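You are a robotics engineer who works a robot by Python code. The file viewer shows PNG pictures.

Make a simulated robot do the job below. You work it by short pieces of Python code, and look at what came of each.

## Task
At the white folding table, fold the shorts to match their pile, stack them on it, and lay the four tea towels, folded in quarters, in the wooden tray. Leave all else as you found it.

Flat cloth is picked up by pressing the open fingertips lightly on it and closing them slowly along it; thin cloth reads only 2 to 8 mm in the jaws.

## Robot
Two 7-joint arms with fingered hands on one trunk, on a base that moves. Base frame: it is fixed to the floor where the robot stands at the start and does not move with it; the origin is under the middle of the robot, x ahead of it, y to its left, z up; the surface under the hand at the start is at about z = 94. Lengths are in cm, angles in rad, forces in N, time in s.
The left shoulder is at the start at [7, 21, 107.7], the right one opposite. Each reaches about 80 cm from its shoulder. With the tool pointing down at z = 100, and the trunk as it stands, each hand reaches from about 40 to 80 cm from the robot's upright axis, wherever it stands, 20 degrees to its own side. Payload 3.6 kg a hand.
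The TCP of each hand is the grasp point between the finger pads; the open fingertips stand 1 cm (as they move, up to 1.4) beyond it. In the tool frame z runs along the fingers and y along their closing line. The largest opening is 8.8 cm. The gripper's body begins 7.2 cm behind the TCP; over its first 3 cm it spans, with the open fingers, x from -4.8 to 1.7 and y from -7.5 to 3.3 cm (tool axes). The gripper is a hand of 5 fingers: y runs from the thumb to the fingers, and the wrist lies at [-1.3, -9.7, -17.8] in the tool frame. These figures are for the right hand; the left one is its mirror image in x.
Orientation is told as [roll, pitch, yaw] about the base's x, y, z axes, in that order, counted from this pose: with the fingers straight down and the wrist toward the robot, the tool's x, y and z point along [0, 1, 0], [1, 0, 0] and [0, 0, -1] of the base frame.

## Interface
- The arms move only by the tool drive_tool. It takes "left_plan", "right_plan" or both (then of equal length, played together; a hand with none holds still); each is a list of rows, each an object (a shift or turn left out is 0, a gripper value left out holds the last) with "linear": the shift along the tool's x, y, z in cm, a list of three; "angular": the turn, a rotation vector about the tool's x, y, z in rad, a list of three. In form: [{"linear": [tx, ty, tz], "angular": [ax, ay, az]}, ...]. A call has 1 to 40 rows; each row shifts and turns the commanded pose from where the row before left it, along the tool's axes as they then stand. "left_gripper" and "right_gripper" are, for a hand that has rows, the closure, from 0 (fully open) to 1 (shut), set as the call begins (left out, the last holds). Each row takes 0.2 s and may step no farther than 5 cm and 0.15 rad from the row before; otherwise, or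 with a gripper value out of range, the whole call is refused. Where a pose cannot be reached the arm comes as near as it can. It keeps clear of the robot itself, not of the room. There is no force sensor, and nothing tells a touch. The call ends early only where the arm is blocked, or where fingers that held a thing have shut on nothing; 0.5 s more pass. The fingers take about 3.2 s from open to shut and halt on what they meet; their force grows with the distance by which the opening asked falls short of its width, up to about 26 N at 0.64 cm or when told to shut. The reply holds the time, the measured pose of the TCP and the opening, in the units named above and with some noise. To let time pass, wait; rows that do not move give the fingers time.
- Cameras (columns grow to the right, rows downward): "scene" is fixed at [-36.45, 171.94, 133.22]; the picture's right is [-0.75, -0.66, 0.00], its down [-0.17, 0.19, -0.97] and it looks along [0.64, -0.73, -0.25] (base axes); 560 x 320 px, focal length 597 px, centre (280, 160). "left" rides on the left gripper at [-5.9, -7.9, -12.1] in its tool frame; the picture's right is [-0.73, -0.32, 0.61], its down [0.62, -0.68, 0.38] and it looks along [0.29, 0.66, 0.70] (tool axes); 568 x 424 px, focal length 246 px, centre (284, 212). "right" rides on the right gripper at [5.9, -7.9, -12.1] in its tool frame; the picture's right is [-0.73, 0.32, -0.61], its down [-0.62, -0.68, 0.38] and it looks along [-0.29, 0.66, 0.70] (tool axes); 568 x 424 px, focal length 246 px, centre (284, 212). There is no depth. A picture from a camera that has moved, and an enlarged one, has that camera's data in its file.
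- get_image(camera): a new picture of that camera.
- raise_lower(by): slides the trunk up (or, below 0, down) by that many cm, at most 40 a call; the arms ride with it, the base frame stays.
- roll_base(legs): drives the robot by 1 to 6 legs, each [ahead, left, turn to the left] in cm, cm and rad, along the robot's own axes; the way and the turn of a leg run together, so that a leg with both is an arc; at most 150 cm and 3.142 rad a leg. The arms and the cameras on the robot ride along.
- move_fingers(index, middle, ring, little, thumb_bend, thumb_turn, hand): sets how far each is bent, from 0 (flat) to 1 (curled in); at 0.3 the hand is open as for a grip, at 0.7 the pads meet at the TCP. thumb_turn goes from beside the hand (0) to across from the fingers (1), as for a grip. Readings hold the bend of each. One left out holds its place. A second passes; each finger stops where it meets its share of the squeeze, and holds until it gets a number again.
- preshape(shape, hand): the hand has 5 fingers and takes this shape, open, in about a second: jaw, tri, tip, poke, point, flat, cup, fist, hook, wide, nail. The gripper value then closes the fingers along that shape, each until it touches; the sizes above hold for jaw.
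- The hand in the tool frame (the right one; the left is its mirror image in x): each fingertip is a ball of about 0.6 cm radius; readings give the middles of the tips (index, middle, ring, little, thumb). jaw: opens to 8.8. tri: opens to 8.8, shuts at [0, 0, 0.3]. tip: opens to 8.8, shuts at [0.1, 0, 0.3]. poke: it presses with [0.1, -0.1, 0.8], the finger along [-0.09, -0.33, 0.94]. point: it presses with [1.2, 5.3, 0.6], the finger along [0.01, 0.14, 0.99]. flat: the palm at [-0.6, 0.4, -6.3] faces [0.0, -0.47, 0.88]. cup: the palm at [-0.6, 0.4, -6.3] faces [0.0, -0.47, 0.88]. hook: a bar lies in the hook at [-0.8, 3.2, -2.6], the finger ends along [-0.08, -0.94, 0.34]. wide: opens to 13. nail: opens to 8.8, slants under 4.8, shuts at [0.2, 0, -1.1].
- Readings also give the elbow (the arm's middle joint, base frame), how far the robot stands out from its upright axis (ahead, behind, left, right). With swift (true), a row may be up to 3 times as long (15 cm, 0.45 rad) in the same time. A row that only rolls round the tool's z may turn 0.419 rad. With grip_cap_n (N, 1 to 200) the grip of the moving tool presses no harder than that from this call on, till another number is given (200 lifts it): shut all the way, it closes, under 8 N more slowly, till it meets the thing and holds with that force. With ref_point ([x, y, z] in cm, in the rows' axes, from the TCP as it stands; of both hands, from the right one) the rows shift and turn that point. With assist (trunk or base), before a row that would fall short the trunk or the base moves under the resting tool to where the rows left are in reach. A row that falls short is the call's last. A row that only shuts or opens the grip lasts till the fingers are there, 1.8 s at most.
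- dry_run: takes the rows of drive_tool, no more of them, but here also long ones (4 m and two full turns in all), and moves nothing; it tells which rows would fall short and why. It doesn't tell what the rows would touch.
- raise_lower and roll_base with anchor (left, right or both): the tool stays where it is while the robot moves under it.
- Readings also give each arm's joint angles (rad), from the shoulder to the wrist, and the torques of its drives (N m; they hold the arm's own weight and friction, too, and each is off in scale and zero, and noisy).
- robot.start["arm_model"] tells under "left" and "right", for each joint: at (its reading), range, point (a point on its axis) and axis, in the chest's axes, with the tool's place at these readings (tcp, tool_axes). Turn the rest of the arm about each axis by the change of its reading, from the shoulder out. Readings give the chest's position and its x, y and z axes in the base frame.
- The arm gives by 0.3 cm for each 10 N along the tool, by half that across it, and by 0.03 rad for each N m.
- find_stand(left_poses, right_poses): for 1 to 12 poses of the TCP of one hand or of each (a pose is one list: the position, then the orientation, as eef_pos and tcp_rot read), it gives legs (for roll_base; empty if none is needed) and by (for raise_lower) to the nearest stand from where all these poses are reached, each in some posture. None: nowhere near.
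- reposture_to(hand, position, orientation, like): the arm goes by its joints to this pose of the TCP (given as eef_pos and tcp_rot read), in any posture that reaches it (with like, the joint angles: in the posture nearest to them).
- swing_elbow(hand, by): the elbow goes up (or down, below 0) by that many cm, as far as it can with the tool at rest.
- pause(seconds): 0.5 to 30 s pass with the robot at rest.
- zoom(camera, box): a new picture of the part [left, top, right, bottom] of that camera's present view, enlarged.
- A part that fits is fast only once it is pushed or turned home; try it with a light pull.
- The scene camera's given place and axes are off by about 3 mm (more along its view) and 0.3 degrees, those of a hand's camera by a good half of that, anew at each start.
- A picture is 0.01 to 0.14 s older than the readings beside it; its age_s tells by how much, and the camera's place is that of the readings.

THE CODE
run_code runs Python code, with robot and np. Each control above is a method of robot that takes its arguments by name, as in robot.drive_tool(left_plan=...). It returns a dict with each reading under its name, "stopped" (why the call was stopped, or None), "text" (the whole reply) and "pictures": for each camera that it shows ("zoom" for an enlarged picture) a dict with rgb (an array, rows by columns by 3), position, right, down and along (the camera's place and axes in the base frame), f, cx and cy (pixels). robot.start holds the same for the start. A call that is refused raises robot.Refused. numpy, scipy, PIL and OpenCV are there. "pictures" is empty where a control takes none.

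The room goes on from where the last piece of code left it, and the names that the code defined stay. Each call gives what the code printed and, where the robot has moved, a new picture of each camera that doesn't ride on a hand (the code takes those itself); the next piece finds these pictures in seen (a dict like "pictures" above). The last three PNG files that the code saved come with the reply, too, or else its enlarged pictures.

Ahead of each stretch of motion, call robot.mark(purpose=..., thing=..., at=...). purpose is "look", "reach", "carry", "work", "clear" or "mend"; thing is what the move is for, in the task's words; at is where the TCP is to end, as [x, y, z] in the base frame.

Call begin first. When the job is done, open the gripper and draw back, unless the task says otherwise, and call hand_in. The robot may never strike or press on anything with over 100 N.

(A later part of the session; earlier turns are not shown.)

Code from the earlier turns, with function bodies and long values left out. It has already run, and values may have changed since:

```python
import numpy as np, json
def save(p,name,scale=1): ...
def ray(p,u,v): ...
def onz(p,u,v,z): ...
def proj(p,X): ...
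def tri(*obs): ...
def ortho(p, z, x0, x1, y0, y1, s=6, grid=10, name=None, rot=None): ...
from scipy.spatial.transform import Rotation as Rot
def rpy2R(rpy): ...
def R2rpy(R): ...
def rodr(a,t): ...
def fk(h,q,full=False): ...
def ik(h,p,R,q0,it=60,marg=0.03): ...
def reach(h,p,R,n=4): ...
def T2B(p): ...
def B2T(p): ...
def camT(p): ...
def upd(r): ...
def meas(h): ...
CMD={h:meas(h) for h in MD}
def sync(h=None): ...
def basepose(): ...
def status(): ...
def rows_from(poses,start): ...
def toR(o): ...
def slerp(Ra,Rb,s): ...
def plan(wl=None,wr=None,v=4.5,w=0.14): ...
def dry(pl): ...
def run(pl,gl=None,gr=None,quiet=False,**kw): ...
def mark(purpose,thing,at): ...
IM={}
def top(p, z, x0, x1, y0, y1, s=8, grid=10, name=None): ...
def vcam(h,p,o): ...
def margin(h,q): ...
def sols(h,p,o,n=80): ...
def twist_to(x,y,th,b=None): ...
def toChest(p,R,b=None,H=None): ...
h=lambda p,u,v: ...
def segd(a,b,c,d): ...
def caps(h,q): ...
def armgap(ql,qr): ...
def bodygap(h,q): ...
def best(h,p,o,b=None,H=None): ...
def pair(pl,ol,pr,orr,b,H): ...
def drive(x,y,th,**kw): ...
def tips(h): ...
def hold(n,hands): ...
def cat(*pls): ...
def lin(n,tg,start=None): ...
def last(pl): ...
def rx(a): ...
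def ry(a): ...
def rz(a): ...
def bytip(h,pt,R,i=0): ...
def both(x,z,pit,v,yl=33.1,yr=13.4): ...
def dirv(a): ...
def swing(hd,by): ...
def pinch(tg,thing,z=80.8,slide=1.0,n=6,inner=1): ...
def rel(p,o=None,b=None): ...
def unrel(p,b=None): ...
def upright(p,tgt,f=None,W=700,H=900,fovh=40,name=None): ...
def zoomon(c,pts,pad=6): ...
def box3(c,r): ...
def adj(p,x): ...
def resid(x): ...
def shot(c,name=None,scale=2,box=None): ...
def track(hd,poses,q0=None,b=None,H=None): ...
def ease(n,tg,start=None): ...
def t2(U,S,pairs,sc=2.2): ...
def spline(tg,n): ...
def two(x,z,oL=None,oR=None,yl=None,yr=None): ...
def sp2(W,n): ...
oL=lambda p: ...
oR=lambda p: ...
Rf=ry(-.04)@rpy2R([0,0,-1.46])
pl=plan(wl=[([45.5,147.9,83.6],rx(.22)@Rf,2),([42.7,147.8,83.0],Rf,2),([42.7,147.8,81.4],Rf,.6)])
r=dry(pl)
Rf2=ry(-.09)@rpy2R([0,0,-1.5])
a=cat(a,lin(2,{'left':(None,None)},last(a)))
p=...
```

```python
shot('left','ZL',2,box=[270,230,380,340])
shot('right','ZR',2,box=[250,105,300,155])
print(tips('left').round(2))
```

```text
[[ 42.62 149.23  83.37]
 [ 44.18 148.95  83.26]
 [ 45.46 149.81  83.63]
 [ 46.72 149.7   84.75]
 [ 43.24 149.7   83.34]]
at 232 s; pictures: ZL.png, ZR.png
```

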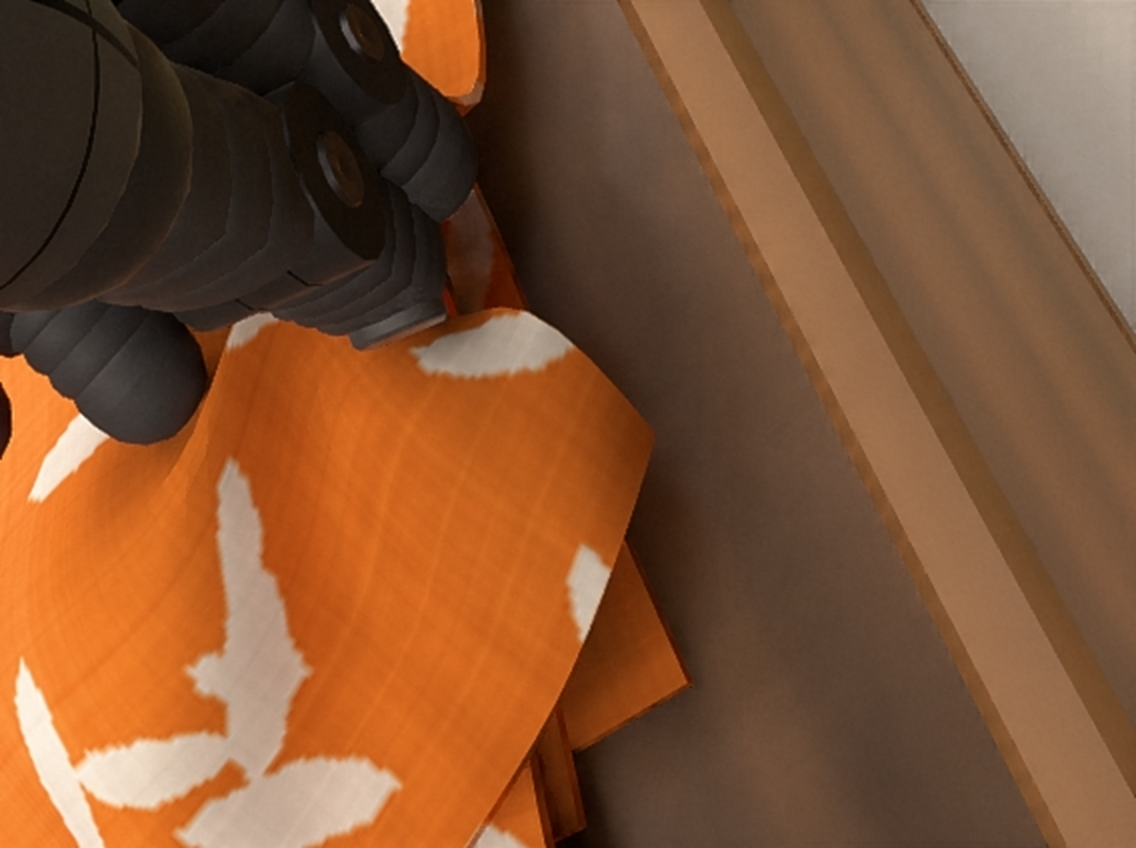

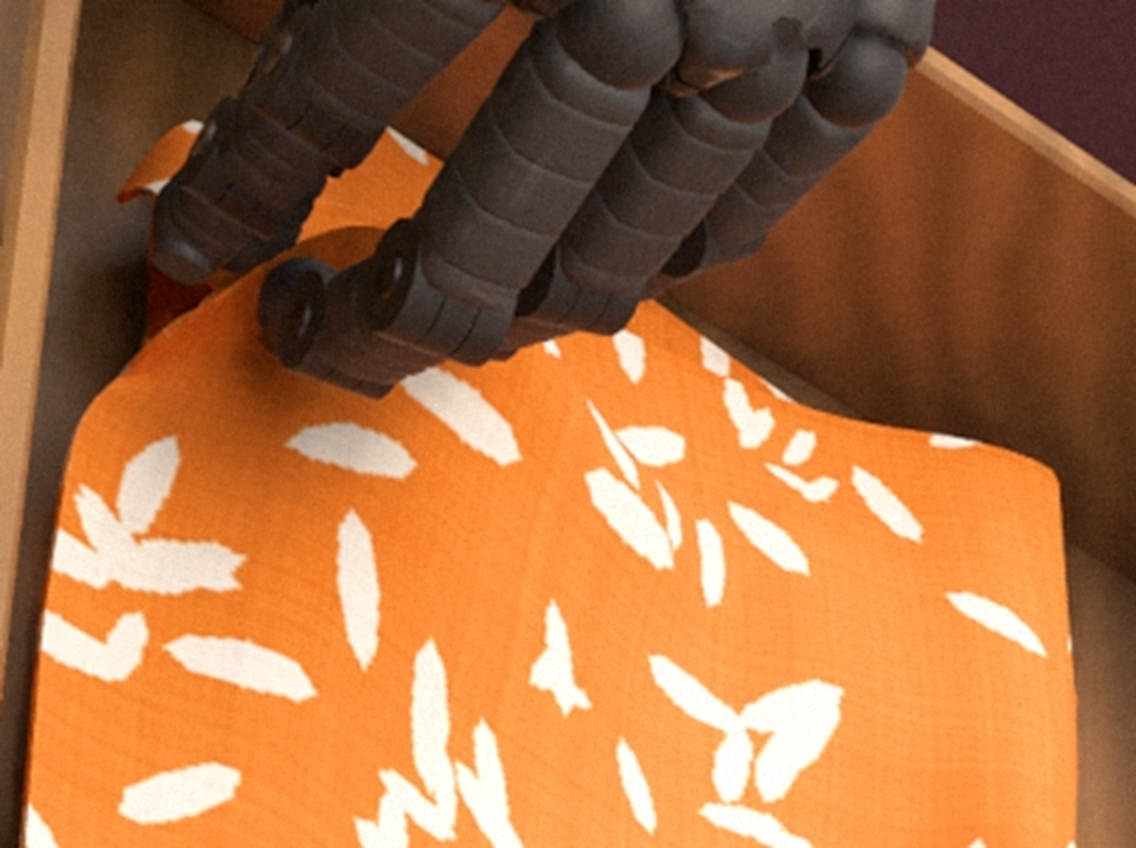

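```python
mark('mend','tea towel',[43.1,151,82.5])
Rf3=rx(.1)@ry(-.03)@rpy2R([0,0,-1.5])
a=lin(2,{'left':([43.2,150.0,82.6],Rf3)})
if run(a,quiet=True):
    a=lin(5,{'left':([43.1,151.2,82.5],None)}); a=cat(a,lin(1,{'left':(None,None)},last(a)))
    run(a,gl=.64,quiet=True)
    mark('clear','tea towel',[44,151,88])
    run(ease(4,{'left':([44,151,88],rx(.1)@rpy2R([0,0,-1.45]))}))
    p=shot('left','La',2); 
    p=shot('right','ZR',2,box=[225,90,345,220]); top(p,81,38,62,126,160,s=26,grid=2,name='T2')
```

```text
t 235.6 stopped None base [ -9.93 120.79  -0.2 ] H 122.96 out [53.0, 27.0, 56.0, 43.0]
  left [ 43.94 150.85  88.04] [ 0.01  0.09 -1.45] w 3.08 err [-0.06 -0.15  0.04] q [ 1.37  1.24 -1.84  1.4   2.2  -0.92 -1.43] elb [ 18.15 165.3  119.7 ]
  right [ 34.91 111.95 102.98] [ 0.   -0.    1.15] w 2.87 err [-0.09 -0.05 -0.02] q [ 1.79  0.59 -1.9   1.91  1.75 -0.67 -0.13] elb [ 15.67  79.07 127.9 ]
at 236 s; pictures: scene, La.png, ZR.png, T2.png
```

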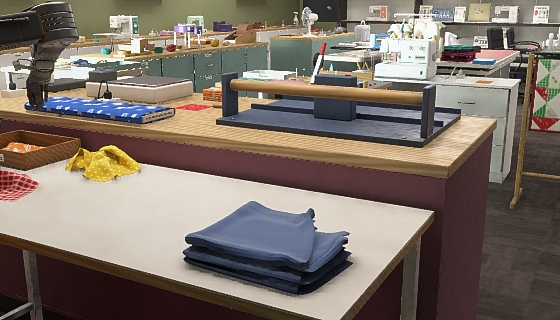

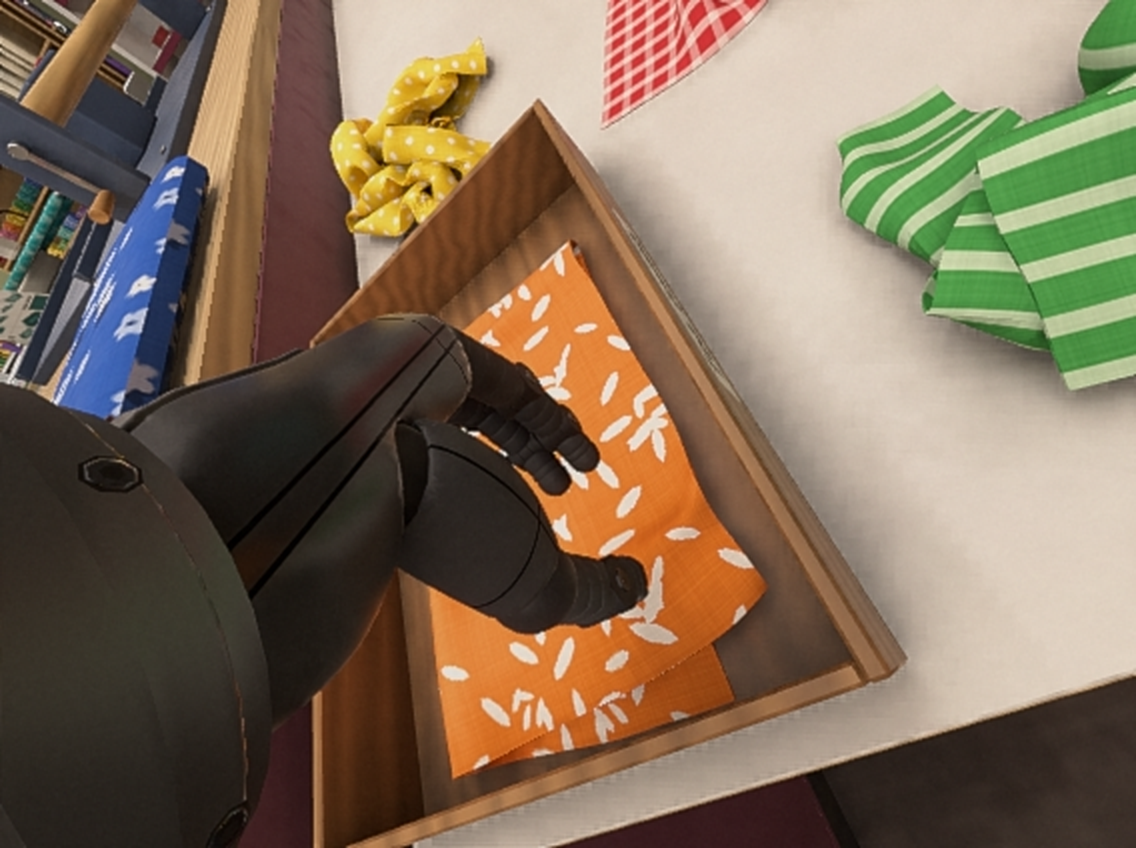

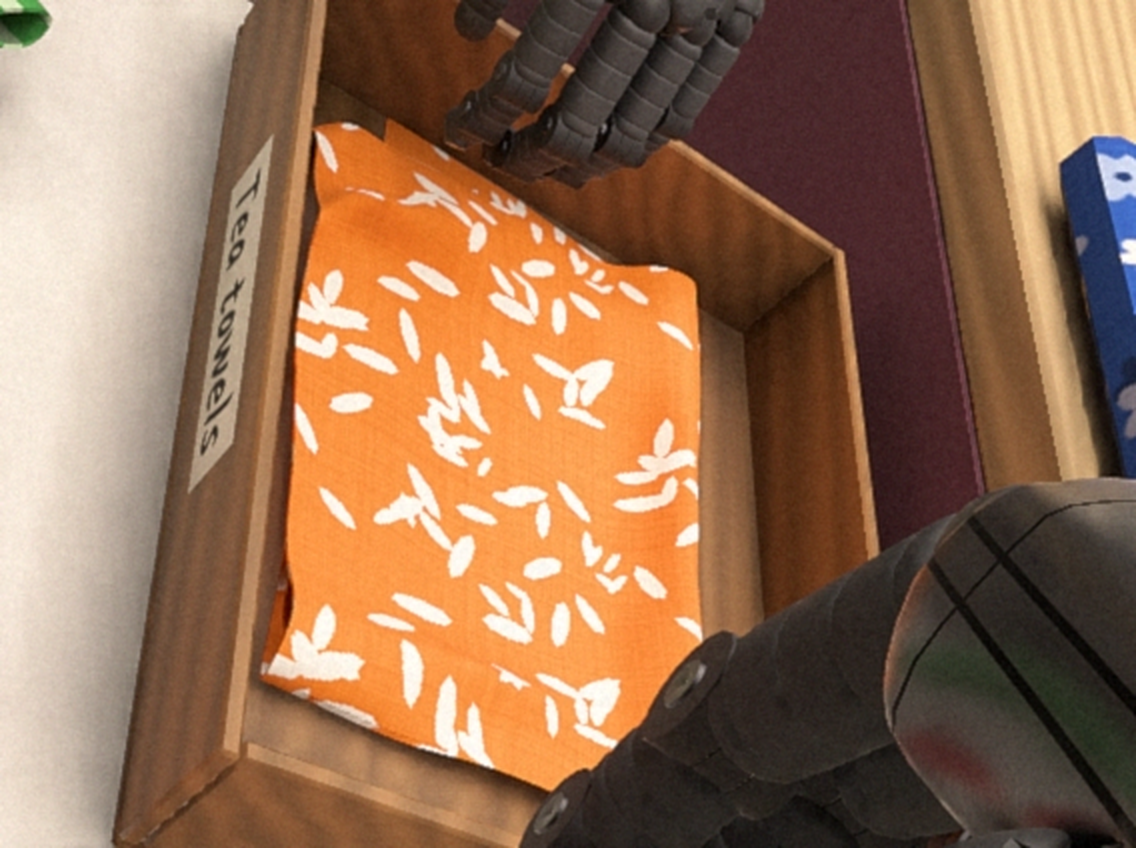

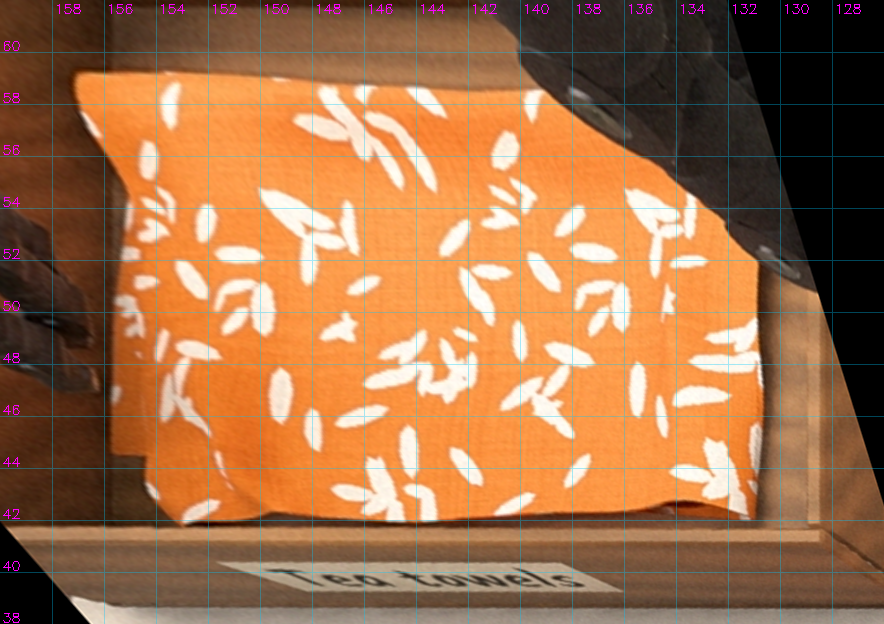

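```python
pz=shot('right','ZR',2,box=[130,85,220,150])
print(onz(IM['La'],940/2,87/2,80.5))
for b in [None,(-18,118,-.1),(-24,115,0),(-24,125,0),(-20,128,0)]:
    print(b,[ (y,round(best('left',[26.2,138.9,80.8],[0,0,y],b,122.9)[1],2)) for y in (0,.3,.6,.8)])
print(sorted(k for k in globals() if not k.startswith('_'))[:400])
```

```text
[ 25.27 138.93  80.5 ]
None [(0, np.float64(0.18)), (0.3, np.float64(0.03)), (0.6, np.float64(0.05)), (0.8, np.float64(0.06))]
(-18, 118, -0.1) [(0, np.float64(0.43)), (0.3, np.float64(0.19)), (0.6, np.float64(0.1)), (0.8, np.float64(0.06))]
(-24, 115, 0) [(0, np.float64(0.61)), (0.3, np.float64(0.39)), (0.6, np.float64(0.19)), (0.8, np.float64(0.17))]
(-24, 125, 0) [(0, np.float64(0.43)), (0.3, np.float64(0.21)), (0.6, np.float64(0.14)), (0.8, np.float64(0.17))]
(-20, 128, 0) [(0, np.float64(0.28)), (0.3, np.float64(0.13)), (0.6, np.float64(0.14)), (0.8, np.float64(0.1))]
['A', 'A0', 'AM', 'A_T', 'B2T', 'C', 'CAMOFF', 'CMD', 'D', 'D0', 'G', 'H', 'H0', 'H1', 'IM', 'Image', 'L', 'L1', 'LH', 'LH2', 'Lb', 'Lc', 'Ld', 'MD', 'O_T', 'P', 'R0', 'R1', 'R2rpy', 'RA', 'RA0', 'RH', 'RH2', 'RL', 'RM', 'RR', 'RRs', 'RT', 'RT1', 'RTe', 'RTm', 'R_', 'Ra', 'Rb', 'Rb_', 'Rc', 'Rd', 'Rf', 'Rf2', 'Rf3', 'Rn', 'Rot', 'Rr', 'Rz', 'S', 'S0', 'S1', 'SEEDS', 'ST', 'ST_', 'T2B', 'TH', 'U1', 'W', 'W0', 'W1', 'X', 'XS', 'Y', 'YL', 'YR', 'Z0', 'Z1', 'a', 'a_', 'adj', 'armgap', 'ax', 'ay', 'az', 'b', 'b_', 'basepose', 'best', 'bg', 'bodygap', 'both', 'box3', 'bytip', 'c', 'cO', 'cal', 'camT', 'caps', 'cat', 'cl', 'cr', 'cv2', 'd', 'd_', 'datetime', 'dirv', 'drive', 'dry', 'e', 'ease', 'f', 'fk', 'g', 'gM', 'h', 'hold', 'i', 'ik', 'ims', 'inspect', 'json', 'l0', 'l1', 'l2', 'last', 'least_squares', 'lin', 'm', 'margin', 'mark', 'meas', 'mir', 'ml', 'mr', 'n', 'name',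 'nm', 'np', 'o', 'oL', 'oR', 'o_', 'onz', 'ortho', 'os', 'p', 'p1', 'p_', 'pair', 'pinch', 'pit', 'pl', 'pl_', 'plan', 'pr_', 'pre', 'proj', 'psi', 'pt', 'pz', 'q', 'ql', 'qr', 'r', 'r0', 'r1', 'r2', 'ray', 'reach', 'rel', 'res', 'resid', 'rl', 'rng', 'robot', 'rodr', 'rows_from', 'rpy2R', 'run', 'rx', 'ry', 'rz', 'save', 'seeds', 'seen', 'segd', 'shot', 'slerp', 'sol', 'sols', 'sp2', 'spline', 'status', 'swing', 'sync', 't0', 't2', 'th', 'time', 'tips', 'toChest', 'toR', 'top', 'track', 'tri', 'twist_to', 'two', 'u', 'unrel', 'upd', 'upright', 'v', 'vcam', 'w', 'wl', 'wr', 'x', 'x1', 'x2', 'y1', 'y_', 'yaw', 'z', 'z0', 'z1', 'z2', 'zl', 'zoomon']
at 236 s; pictures: ZR.png
```

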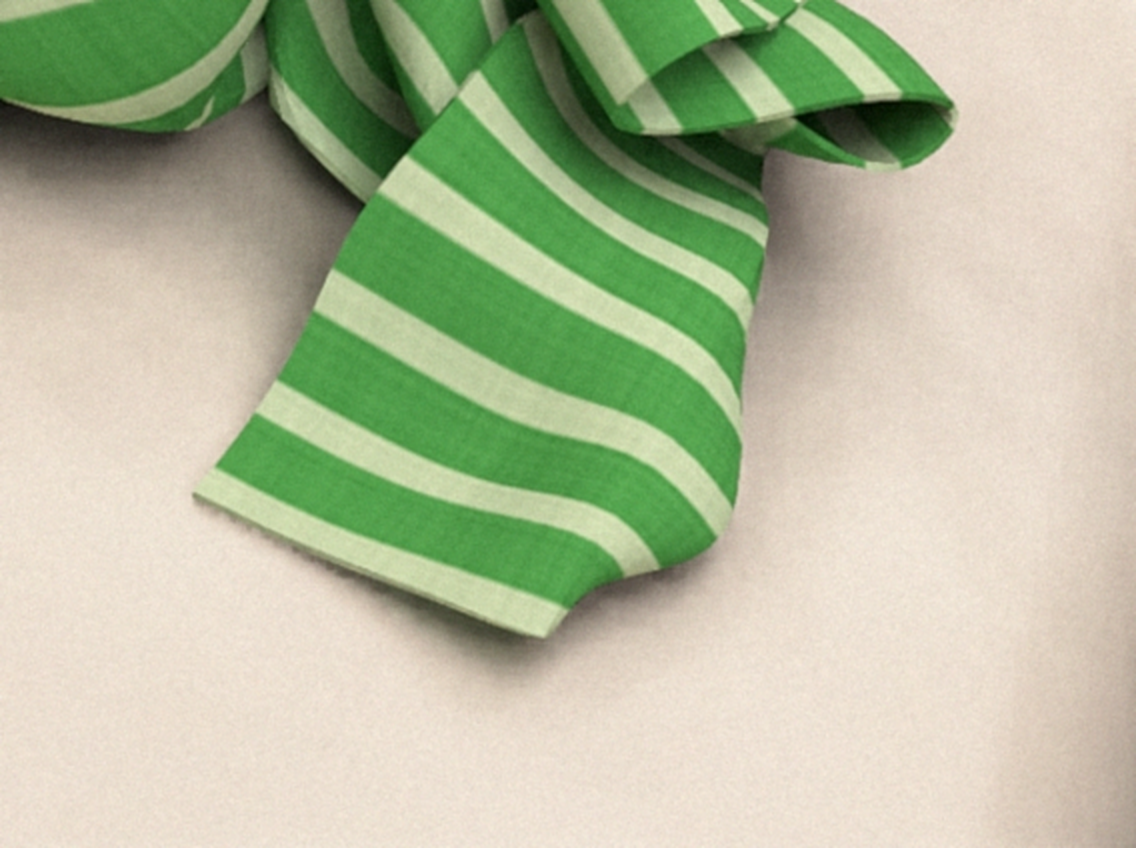

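```python
cG=np.array([25.4,138.3,0]); yG=.55; pG=cG+1.05*dirv(yG)
bN=np.array([-26,106,0.])
print(best('left',[pG[0],pG[1],80.8],[0,0,yG],bN,122.9))
d=np.array([pG[0],pG[1],94.])-[bN[0],bN[1],0]
pw,Rw=rel(d,[0,0,yG]); print(pw)
pl=spline({'left':[([45,148,93],[0,0,-.8]),(pw,Rw)]},18)
r=dry(pl)
if 'short' not in r['text']:
    mark('reach','tea towel',[pG[0],pG[1],94])
    if run(pl,gl=.72):
        drive(*bN)
        p=shot('left','La',2); top(p,80.1,16,40,128,152,s=32,grid=2,name='T1')
        p=shot('right','Ra',2); top(p,80.1,16,40,128,152,s=32,grid=2,name='T2')
```

```text
(array([ 1.34,  0.93, -2.07,  1.67,  0.51, -0.97,  1.9 ]), np.float64(0.4441207002198515))
[ 47.74 142.87  94.  ]
18 rows: every row is in reach
left fingertips at the last pose, as now bent (base frame): [[166.9, 78.7, 93.7], [168.0, 79.5, 93.7], [169.2, 80.2, 94.0], [170.4, 80.7, 95.0], [164.9, 82.8, 93.7]]
Traceback (most recent call last):
  File "code98", line 10, in <module>
    if run(pl,gl=.72):
       ~~~^^^^^^^^^^^
  File "code6", line 56, in run
    r=upd(robot.drive_tool(**k,**kw))
          ~~~~~~~~~~~~~~~~^^^^^^^^^^
Refused: row 11 steps farther than a row can; nothing moved
at 236 s; pictures: scene
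```

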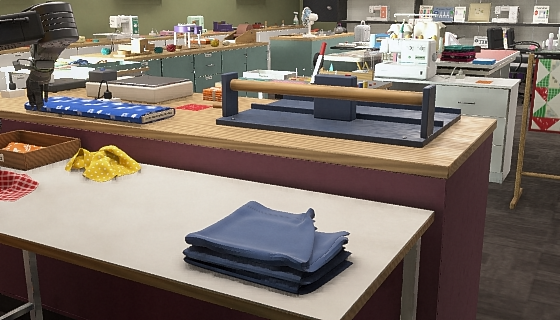

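```python
def steps(pl):
    v=w=0
    for hd in pl:
        L=[CMD[hd]]+pl[hd]
        for a_,b_ in zip(L,L[1:]):
            v=max(v,np.linalg.norm(b_[0]-a_[0])); w=max(w,Rot.from_matrix(a_[1].T@b_[1]).magnitude())
    return v,w
def sp(tg,v=4.7,w=.146,nmin=3):
    for n in range(nmin,120):
        pl=spline(tg,n); a_,b_=steps(pl)
        if a_<=v and b_<=w: return pl
def ok(pl):
    return 'short' not in dry(pl)['text']
pl=sp({'left':[([45.5,147.5,92.5],[0,0,-.6]),(pw,Rw)]})
if ok(pl):
    mark('reach','tea towel',[pG[0],pG[1],94])
    if run(pl,gl=.72):
        drive(*bN)
        p=shot('left','La',2); top(p,80.1,16,40,128,152,s=32,grid=2,name='T1')
        p=shot('right','Ra',2); top(p,80.1,16,40,128,152,s=32,grid=2,name='T2')
```

```text
17 rows: every row is in reach
left fingertips at the last pose, as now bent (base frame): [[166.9, 78.7, 93.7], [168.0, 79.5, 93.7], [169.2, 80.2, 94.0], [170.4, 80.8, 95.0], [164.9, 82.8, 93.7]]
t 239.5 stopped None base [ -9.93 120.79  -0.2 ] H 122.76 out [57.0, 27.0, 55.0, 43.0]
  left [ 47.72 142.69  94.08] [-0.    0.    0.35] w 2.62 err [-0.02 -0.18  0.08] q [ 1.55  1.11 -1.9   1.94  0.75 -1.21  1.63] elb [ 21.51 162.83 121.6 ]
  right [ 34.91 111.93 102.99] [ 0.   -0.    1.15] w 2.87 err [-0.09 -0.07 -0.01] q [ 1.79  0.59 -1.9   1.91  1.76 -0.67 -0.13] elb [ 15.67  79.07 127.8 ]
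t 242.0 stopped None base [-26.3  106.21   0.  ] H 122.76 out [57.0, 27.0, 55.0, 43.0]
  left [ 26.01 139.16  94.06] [-0.   -0.    0.55] w 2.62 err [0. 0. 0.] q [ 1.55  1.12 -1.9   1.94  0.74 -1.22  1.64] elb [ -3.68 153.75 121.5 ]
  right [ 19.5  106.44 102.98] [ 0.   -0.    1.35] w 2.87 err [0. 0. 0.] q [ 1.79  0.59 -1.9   1.91  1.76 -0.68 -0.13] elb [  7.04  70.4  127.8 ]
at 242 s; pictures: scene, T1.png, Ra.png, T2.png
```

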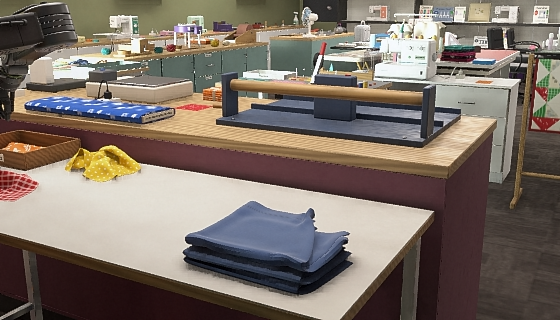

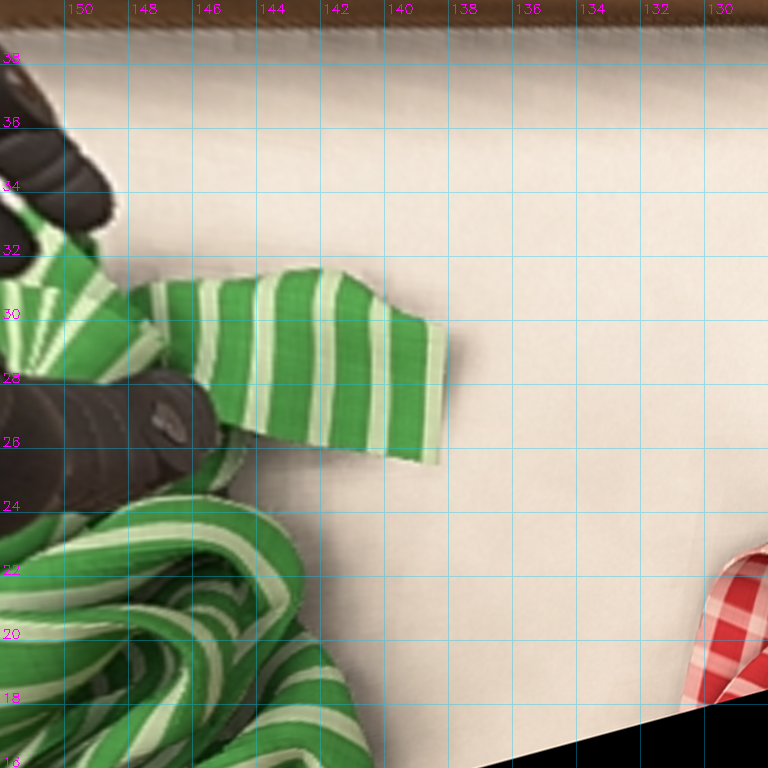

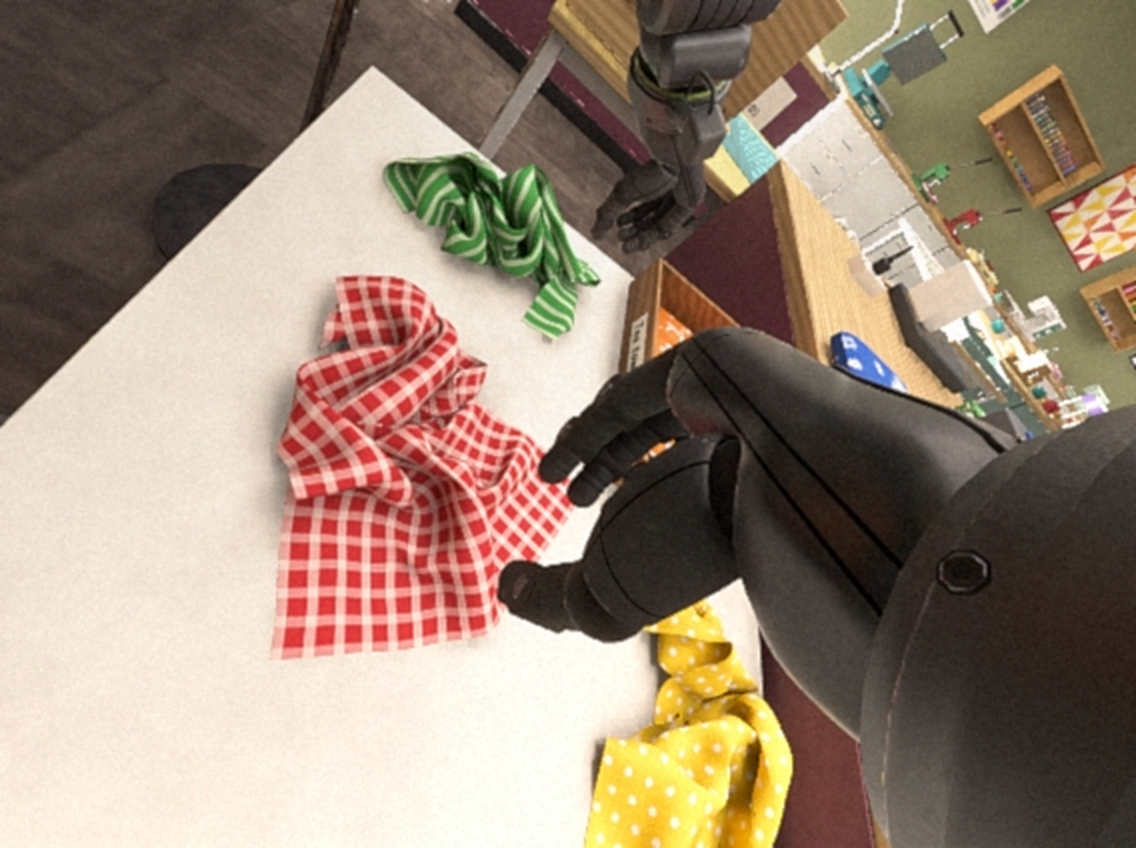

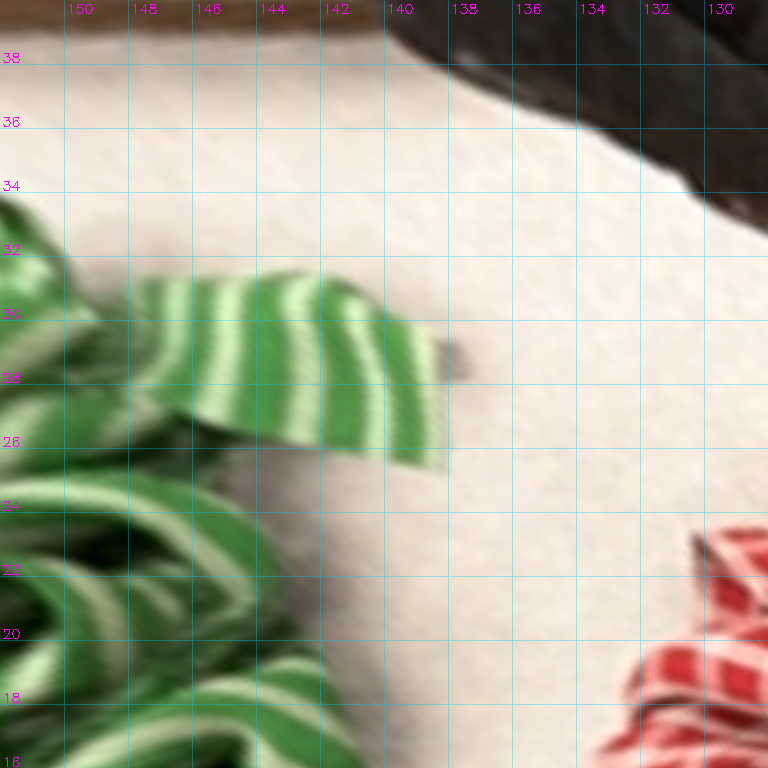

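```python
cG=np.array([25.45,138.3,0]); pG=cG+1.05*dirv(yG)
pl=cat(ease(4,{'left':([pG[0],pG[1],82],[0,0,yG])}))
def pinch2(hd,p,o,thing,z=80.8,slide=1.0,n=5,cap=15,g0=None,pre=None):
    a=pre or ease(max(3,int(np.ceil(np.linalg.norm(CMD[hd][0]-[p[0],p[1],z+1.2])/3))),{hd:([p[0],p[1],z+1.2],o)})
    a=cat(a,lin(2,{hd:([p[0],p[1],z],o)},last(a)))
    mark('reach',thing,[p[0],p[1],z]); k='gl' if hd=='left' else 'gr'
    if not run(a,**({k:g0} if g0 is not None else {})): return False
    a=lin(n,{hd:(CMD[hd][0]+CMD[hd][1][:,1]*[1,1,0]*slide,None)}); a=cat(a,lin(2,{hd:(None,None)},last(a)))
    mark('work',thing,a[hd][-1][0])
    return run(a,**{k:1},grip_cap_n=cap)
if pinch2('left',pG,[0,0,yG],'tea towel',cap=12):
    mark('carry','tea towel',[26,138,88])
    run(ease(3,{'left':([26.5,138.5,87],None)}))
    shot('left','ZL',2,box=[240,170,400,330])
    shot('right','ZR',2,box=[210,90,340,200]); print(tips('left').round(2))
```

```text
t 243.9 stopped None base [-26.3  106.21   0.  ] H 122.73 out [57.0, 27.0, 52.0, 43.0]
  left [ 26.33 138.81  81.08] [-0.   -0.01  0.55] w 2.59 err [-0.02 -0.04  0.28] q [ 1.28  0.95 -1.96  1.68  0.5  -1.01  1.85] elb [ -0.57 150.62 115.9 ]
  right [ 19.43 106.35 103.  ] [ 0.   -0.    1.35] w 2.87 err [-0.07 -0.1   0.02] q [ 1.79  0.59 -1.9   1.91  1.76 -0.68 -0.13] elb [  7.04  70.4  127.7 ]
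t 246.0 stopped None base [-26.3  106.21   0.  ] H 122.71 out [57.0, 27.0, 52.0, 43.0]
  left [ 27.18 139.32  81.04] [-0.   -0.    0.55] w 0.0 err [-0.02 -0.05  0.24] q [ 1.28  0.94 -1.96  1.64  0.53 -0.99  1.82] elb [ -0.4  150.48 115.9 ]
  right [ 19.44 106.38 103.  ] [ 0.   -0.    1.35] w 2.87 err [-0.07 -0.07  0.02] q [ 1.79  0.59 -1.9   1.91  1.76 -0.68 -0.13] elb [  7.04  70.4  127.7 ]
t 247.2 stopped None base [-26.3  106.21   0.  ] H 122.73 out [57.0, 27.0, 53.0, 43.0]
  left [ 26.47 138.46  87.03] [-0.   -0.    0.55] w 0.0 err [-0.03 -0.04  0.03] q [ 1.41  1.02 -1.95  1.81  0.61 -1.11  1.76] elb [ -1.59 152.07 118.8 ]
  right [ 19.51 106.41 102.98] [ 0.   -0.    1.35] w 2.87 err [ 0.   -0.03  0.  ] q [ 1.79  0.59 -1.9   1.91  1.76 -0.68 -0.13] elb [  7.04  70.4  127.7 ]
[[ 26.82 138.06  86.75]
 [ 25.99 139.24  86.79]
 [ 25.43 140.5   86.96]
 [ 24.93 141.83  88.06]
 [ 26.6  138.69  86.91]]
at 248 s; pictures: scene, ZL.png, ZR.png
```

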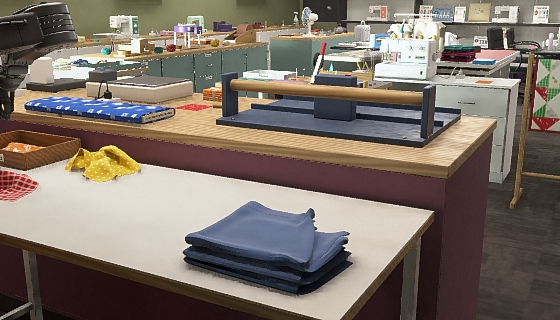

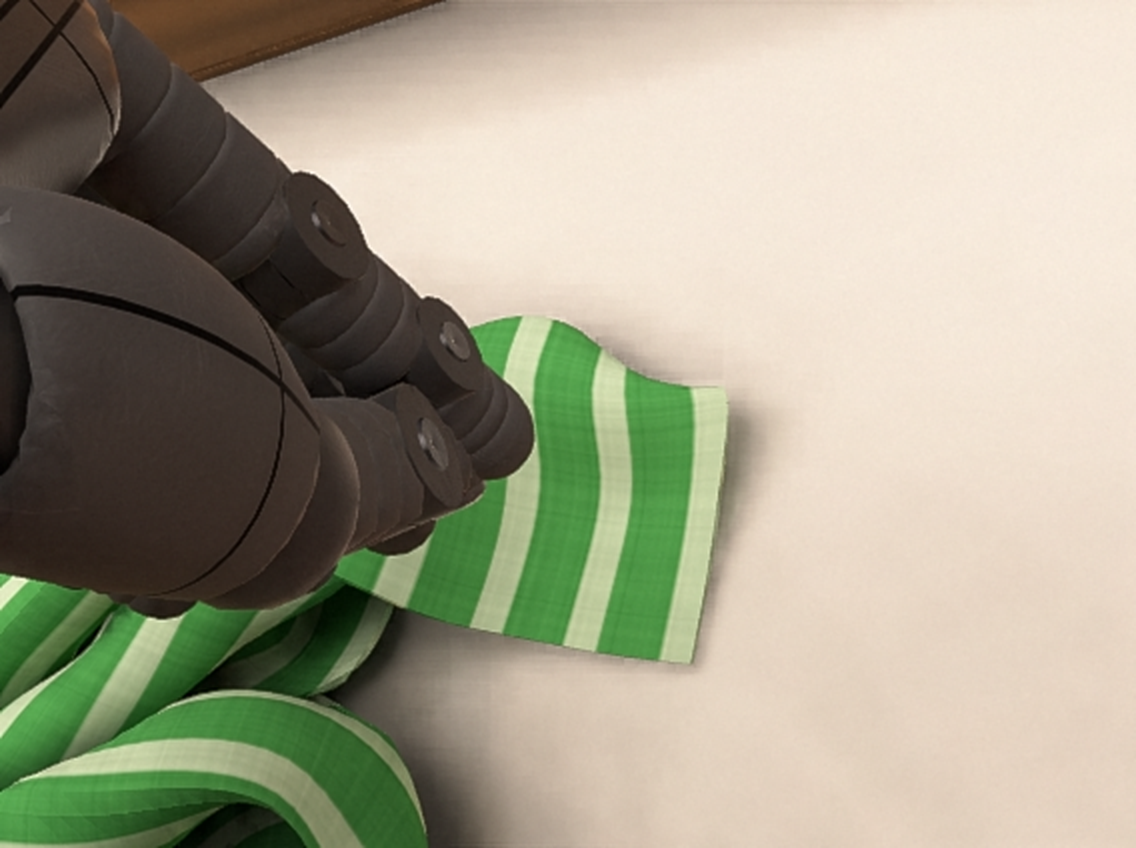

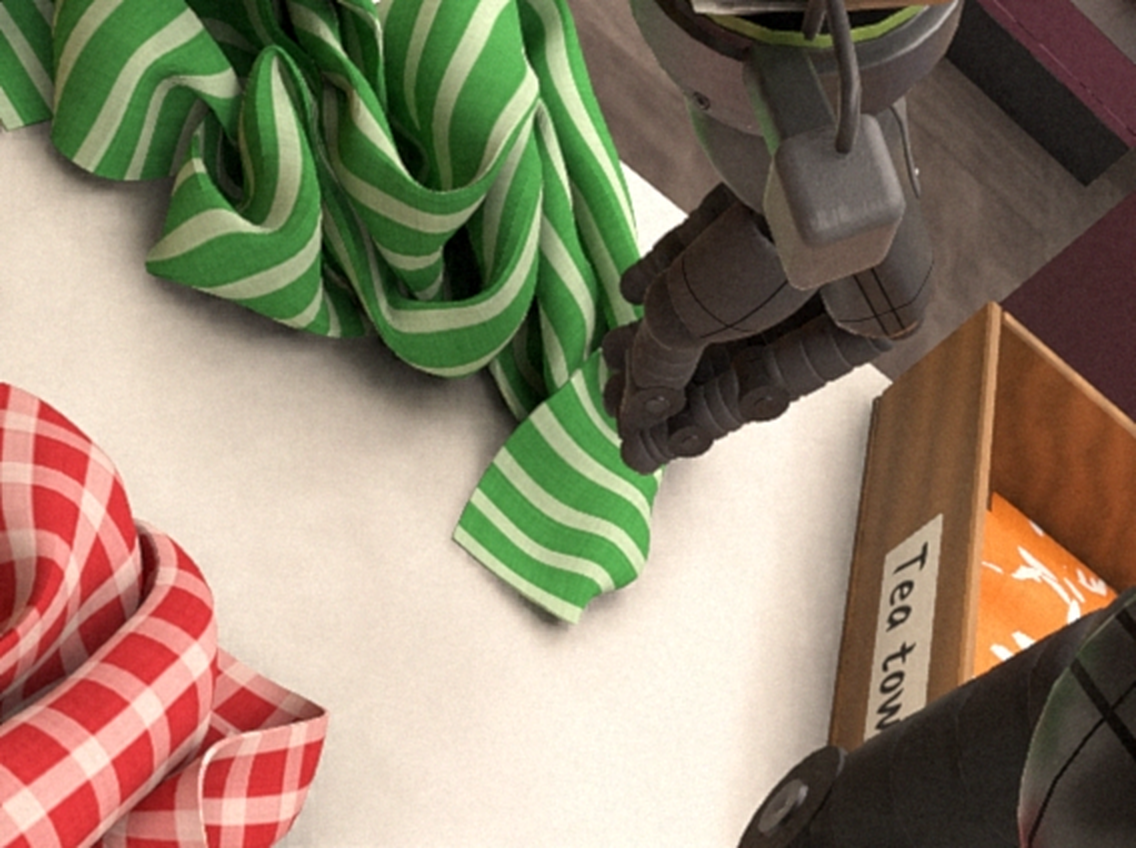

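```python
yG=.65; pG=cG+1.8*dirv(yG)
mark('mend','tea towel',[pG[0],pG[1],80.8])
a=ease(6,{'left':([pG[0],pG[1],82],[0,0,yG])})
if pinch2('left',pG,[0,0,yG],'tea towel',slide=.8,n=6,cap=200,g0=.64,pre=a):
    shot('left','ZL',2,box=[240,170,400,330])
    shot('right','ZR',2,box=[230,120,320,190]); print(tips('left').round(2))
```

```text
t 249.9 stopped None base [-26.3  106.21   0.  ] H 122.75 out [58.0, 27.0, 51.0, 43.0]
  left [ 26.88 139.37  81.12] [-0.   -0.    0.65] w 3.29 err [-0.   -0.02  0.32] q [ 1.27  0.92 -1.94  1.64  0.55 -1.06  1.89] elb [ -0.15 150.23 115.6 ]
  right [ 19.43 106.36 103.  ] [ 0.   -0.    1.35] w 2.87 err [-0.07 -0.09  0.02] q [ 1.79  0.59 -1.9   1.9   1.76 -0.68 -0.13] elb [  7.04  70.4  127.7 ]
t 252.3 stopped None base [-26.31 106.21   0.  ] H 122.78 out [58.0, 27.0, 51.0, 43.0]
  left [ 27.55 139.7   81.14] [-0.    0.    0.65] w 0.0 err [ 0.03 -0.17  0.34] q [ 1.29  0.91 -1.96  1.6   0.57 -1.03  1.87] elb [  0.2  149.95 115.9 ]
  right [ 19.43 106.31 103.  ] [ 0.   -0.    1.35] w 2.87 err [-0.07 -0.13  0.02] q [ 1.79  0.59 -1.9   1.9   1.76 -0.68 -0.13] elb [  7.04  70.4  127.7 ]
[[ 27.77 139.4   80.9 ]
 [ 27.09 140.67  80.82]
 [ 26.05 141.41  81.13]
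 [ 25.44 142.57  82.16]
 [ 27.19 139.71  80.86]]
at 253 s; pictures: scene, ZL.png, ZR.png
```

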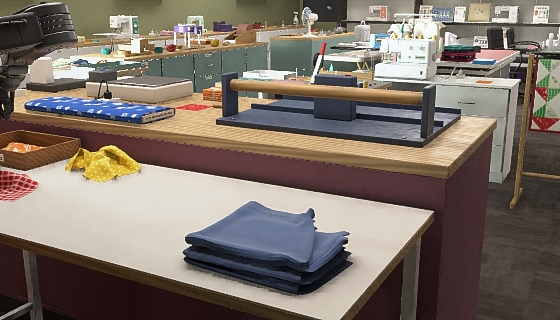

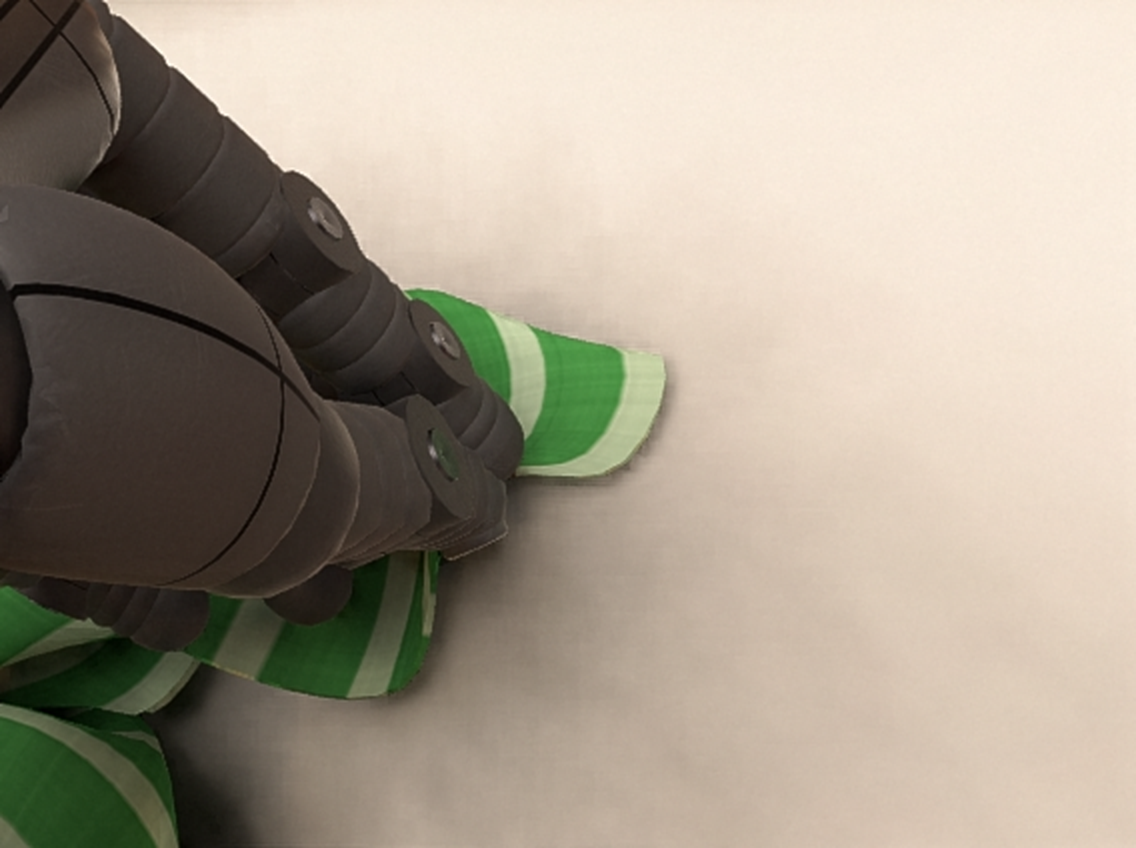

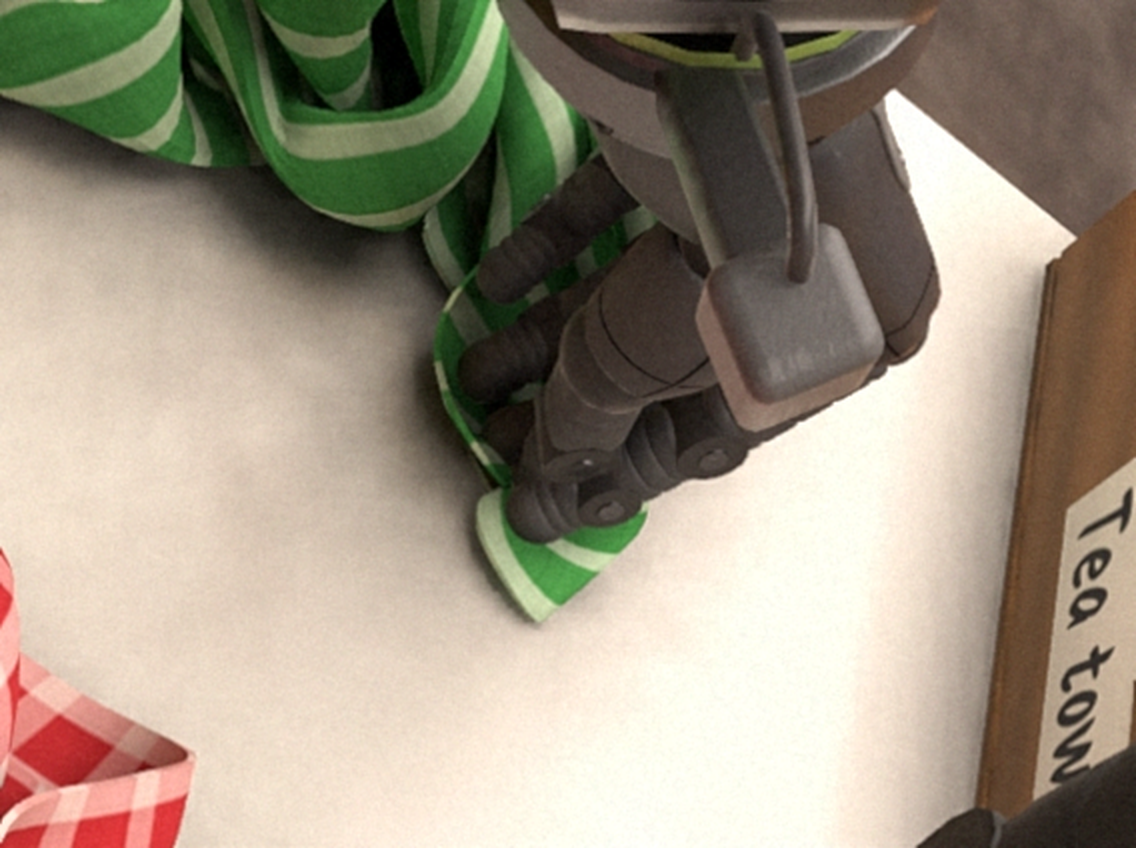

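```python
mark('carry','tea towel',[25,136,96])
pl=sp({'left':[([26.5,139,88],[0,-.05,.55]),([25,136,96],[0,-.15,.4])]},v=3.5)
if ok(pl):
    run(pl)
    shot('left','ZL',2,box=[200,150,440,400])
    shot('right','Ra',2)
```

```text
7 rows: every row is in reach
left fingertips at the last pose, as now bent (base frame): [[154.2, 101.4, 95.8], [155.5, 102.3, 95.8], [156.5, 103.1, 96.0], [157.5, 103.8, 97.0], [155.1, 101.2, 96.1]]
t 254.7 stopped None base [-26.3  106.21   0.  ] H 122.8 out [54.0, 27.0, 55.0, 43.0]
  left [ 24.93 135.96  96.05] [ 0.   -0.15  0.4 ] w 0.0 err [-0.07 -0.04  0.05] q [ 1.53  1.14 -1.89  2.12  0.53 -1.26  1.67] elb [ -4.32 154.1  121.3 ]
  right [ 19.5  106.41 102.99] [ 0.   -0.    1.35] w 2.87 err [-0.01 -0.03  0.01] q [ 1.79  0.59 -1.9   1.91  1.76 -0.67 -0.13] elb [  7.04  70.4  127.8 ]
at 255 s; pictures: scene, ZL.png, Ra.png
```

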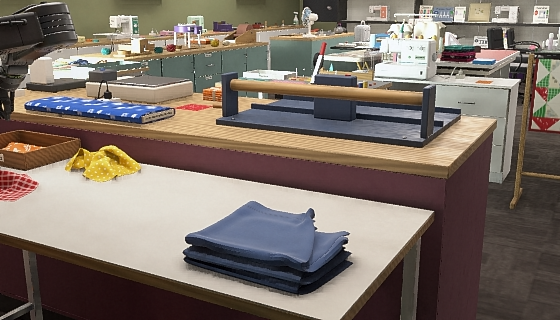

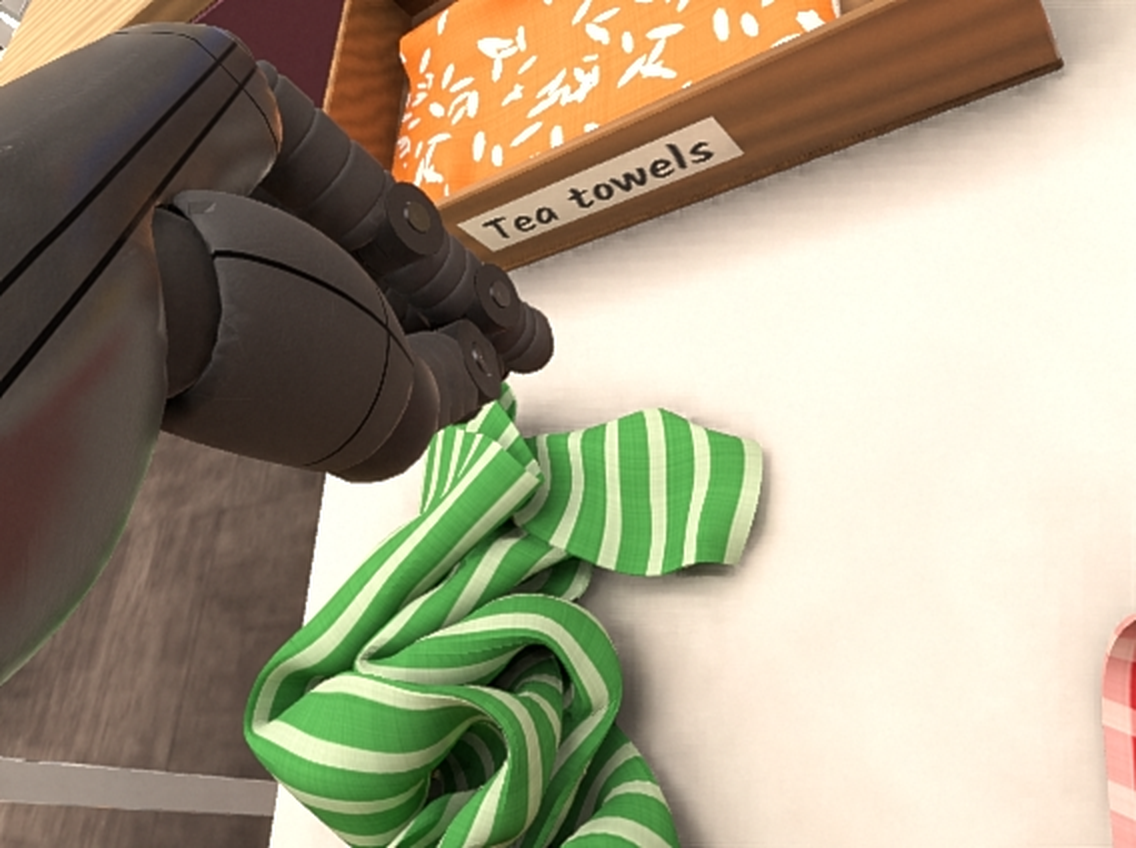

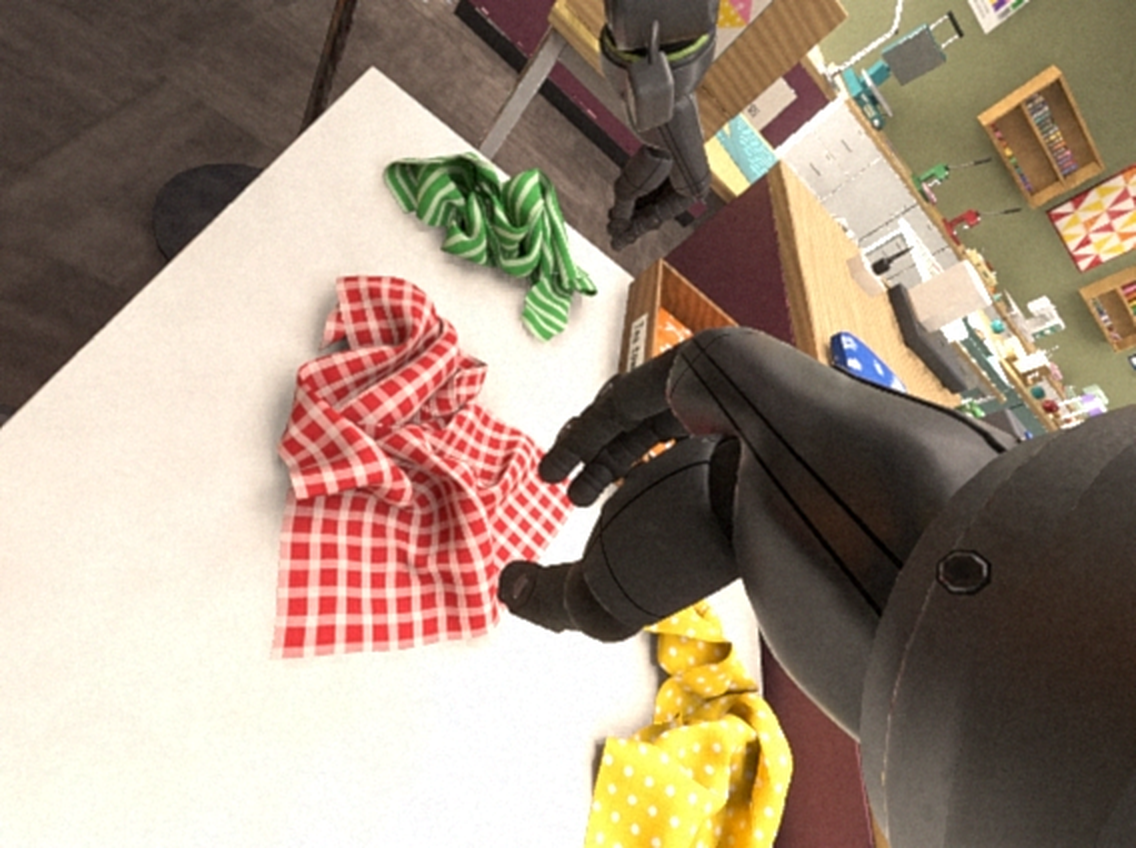

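```python
p=shot('left','ZL',1,box=[280,240,400,330]); top(p,80.5,20,36,134,152,s=44,grid=2,name='T1')
p=shot('right','ZR',2,box=[245,115,305,175]); top(p,80.5,20,36,134,152,s=44,grid=2,name='T2')
for y in (.8,1.0,1.2,1.4):
    pl=plan(wl=[([27.3,141.3,82],[0,0,y]),([27.3,143,80.8],None)]); print(y,track('left',pl['left']))
print([ (j['range']) for j in robot.start['arm_model']['left']['joints']] if 'joints' in robot.start['arm_model']['left'] else robot.start['arm_model']['left'].keys())
```

```text
0.8 (array([ 1.25,  0.93, -1.92,  1.55,  0.61, -1.07,  1.92]), np.float64(0.18800888140951466))
1.0 (array([ 1.24,  0.88, -1.89,  1.5 ,  0.68, -1.2 ,  2.04]), np.float64(0.13479570757287496))
1.2 (array([ 1.22,  0.82, -1.85,  1.43,  0.75, -1.31,  2.15]), np.float64(0.04365707158624721))
1.4 (array([ 1.29,  0.75, -1.94,  1.35,  0.9 , -1.36,  2.3 ]), np.float64(0.0))
dict_keys(['at', 'range', 'point', 'axis', 'slides', 'tcp', 'tool_axes'])
at 255 s; pictures: T1.png, ZR.png, T2.png
```

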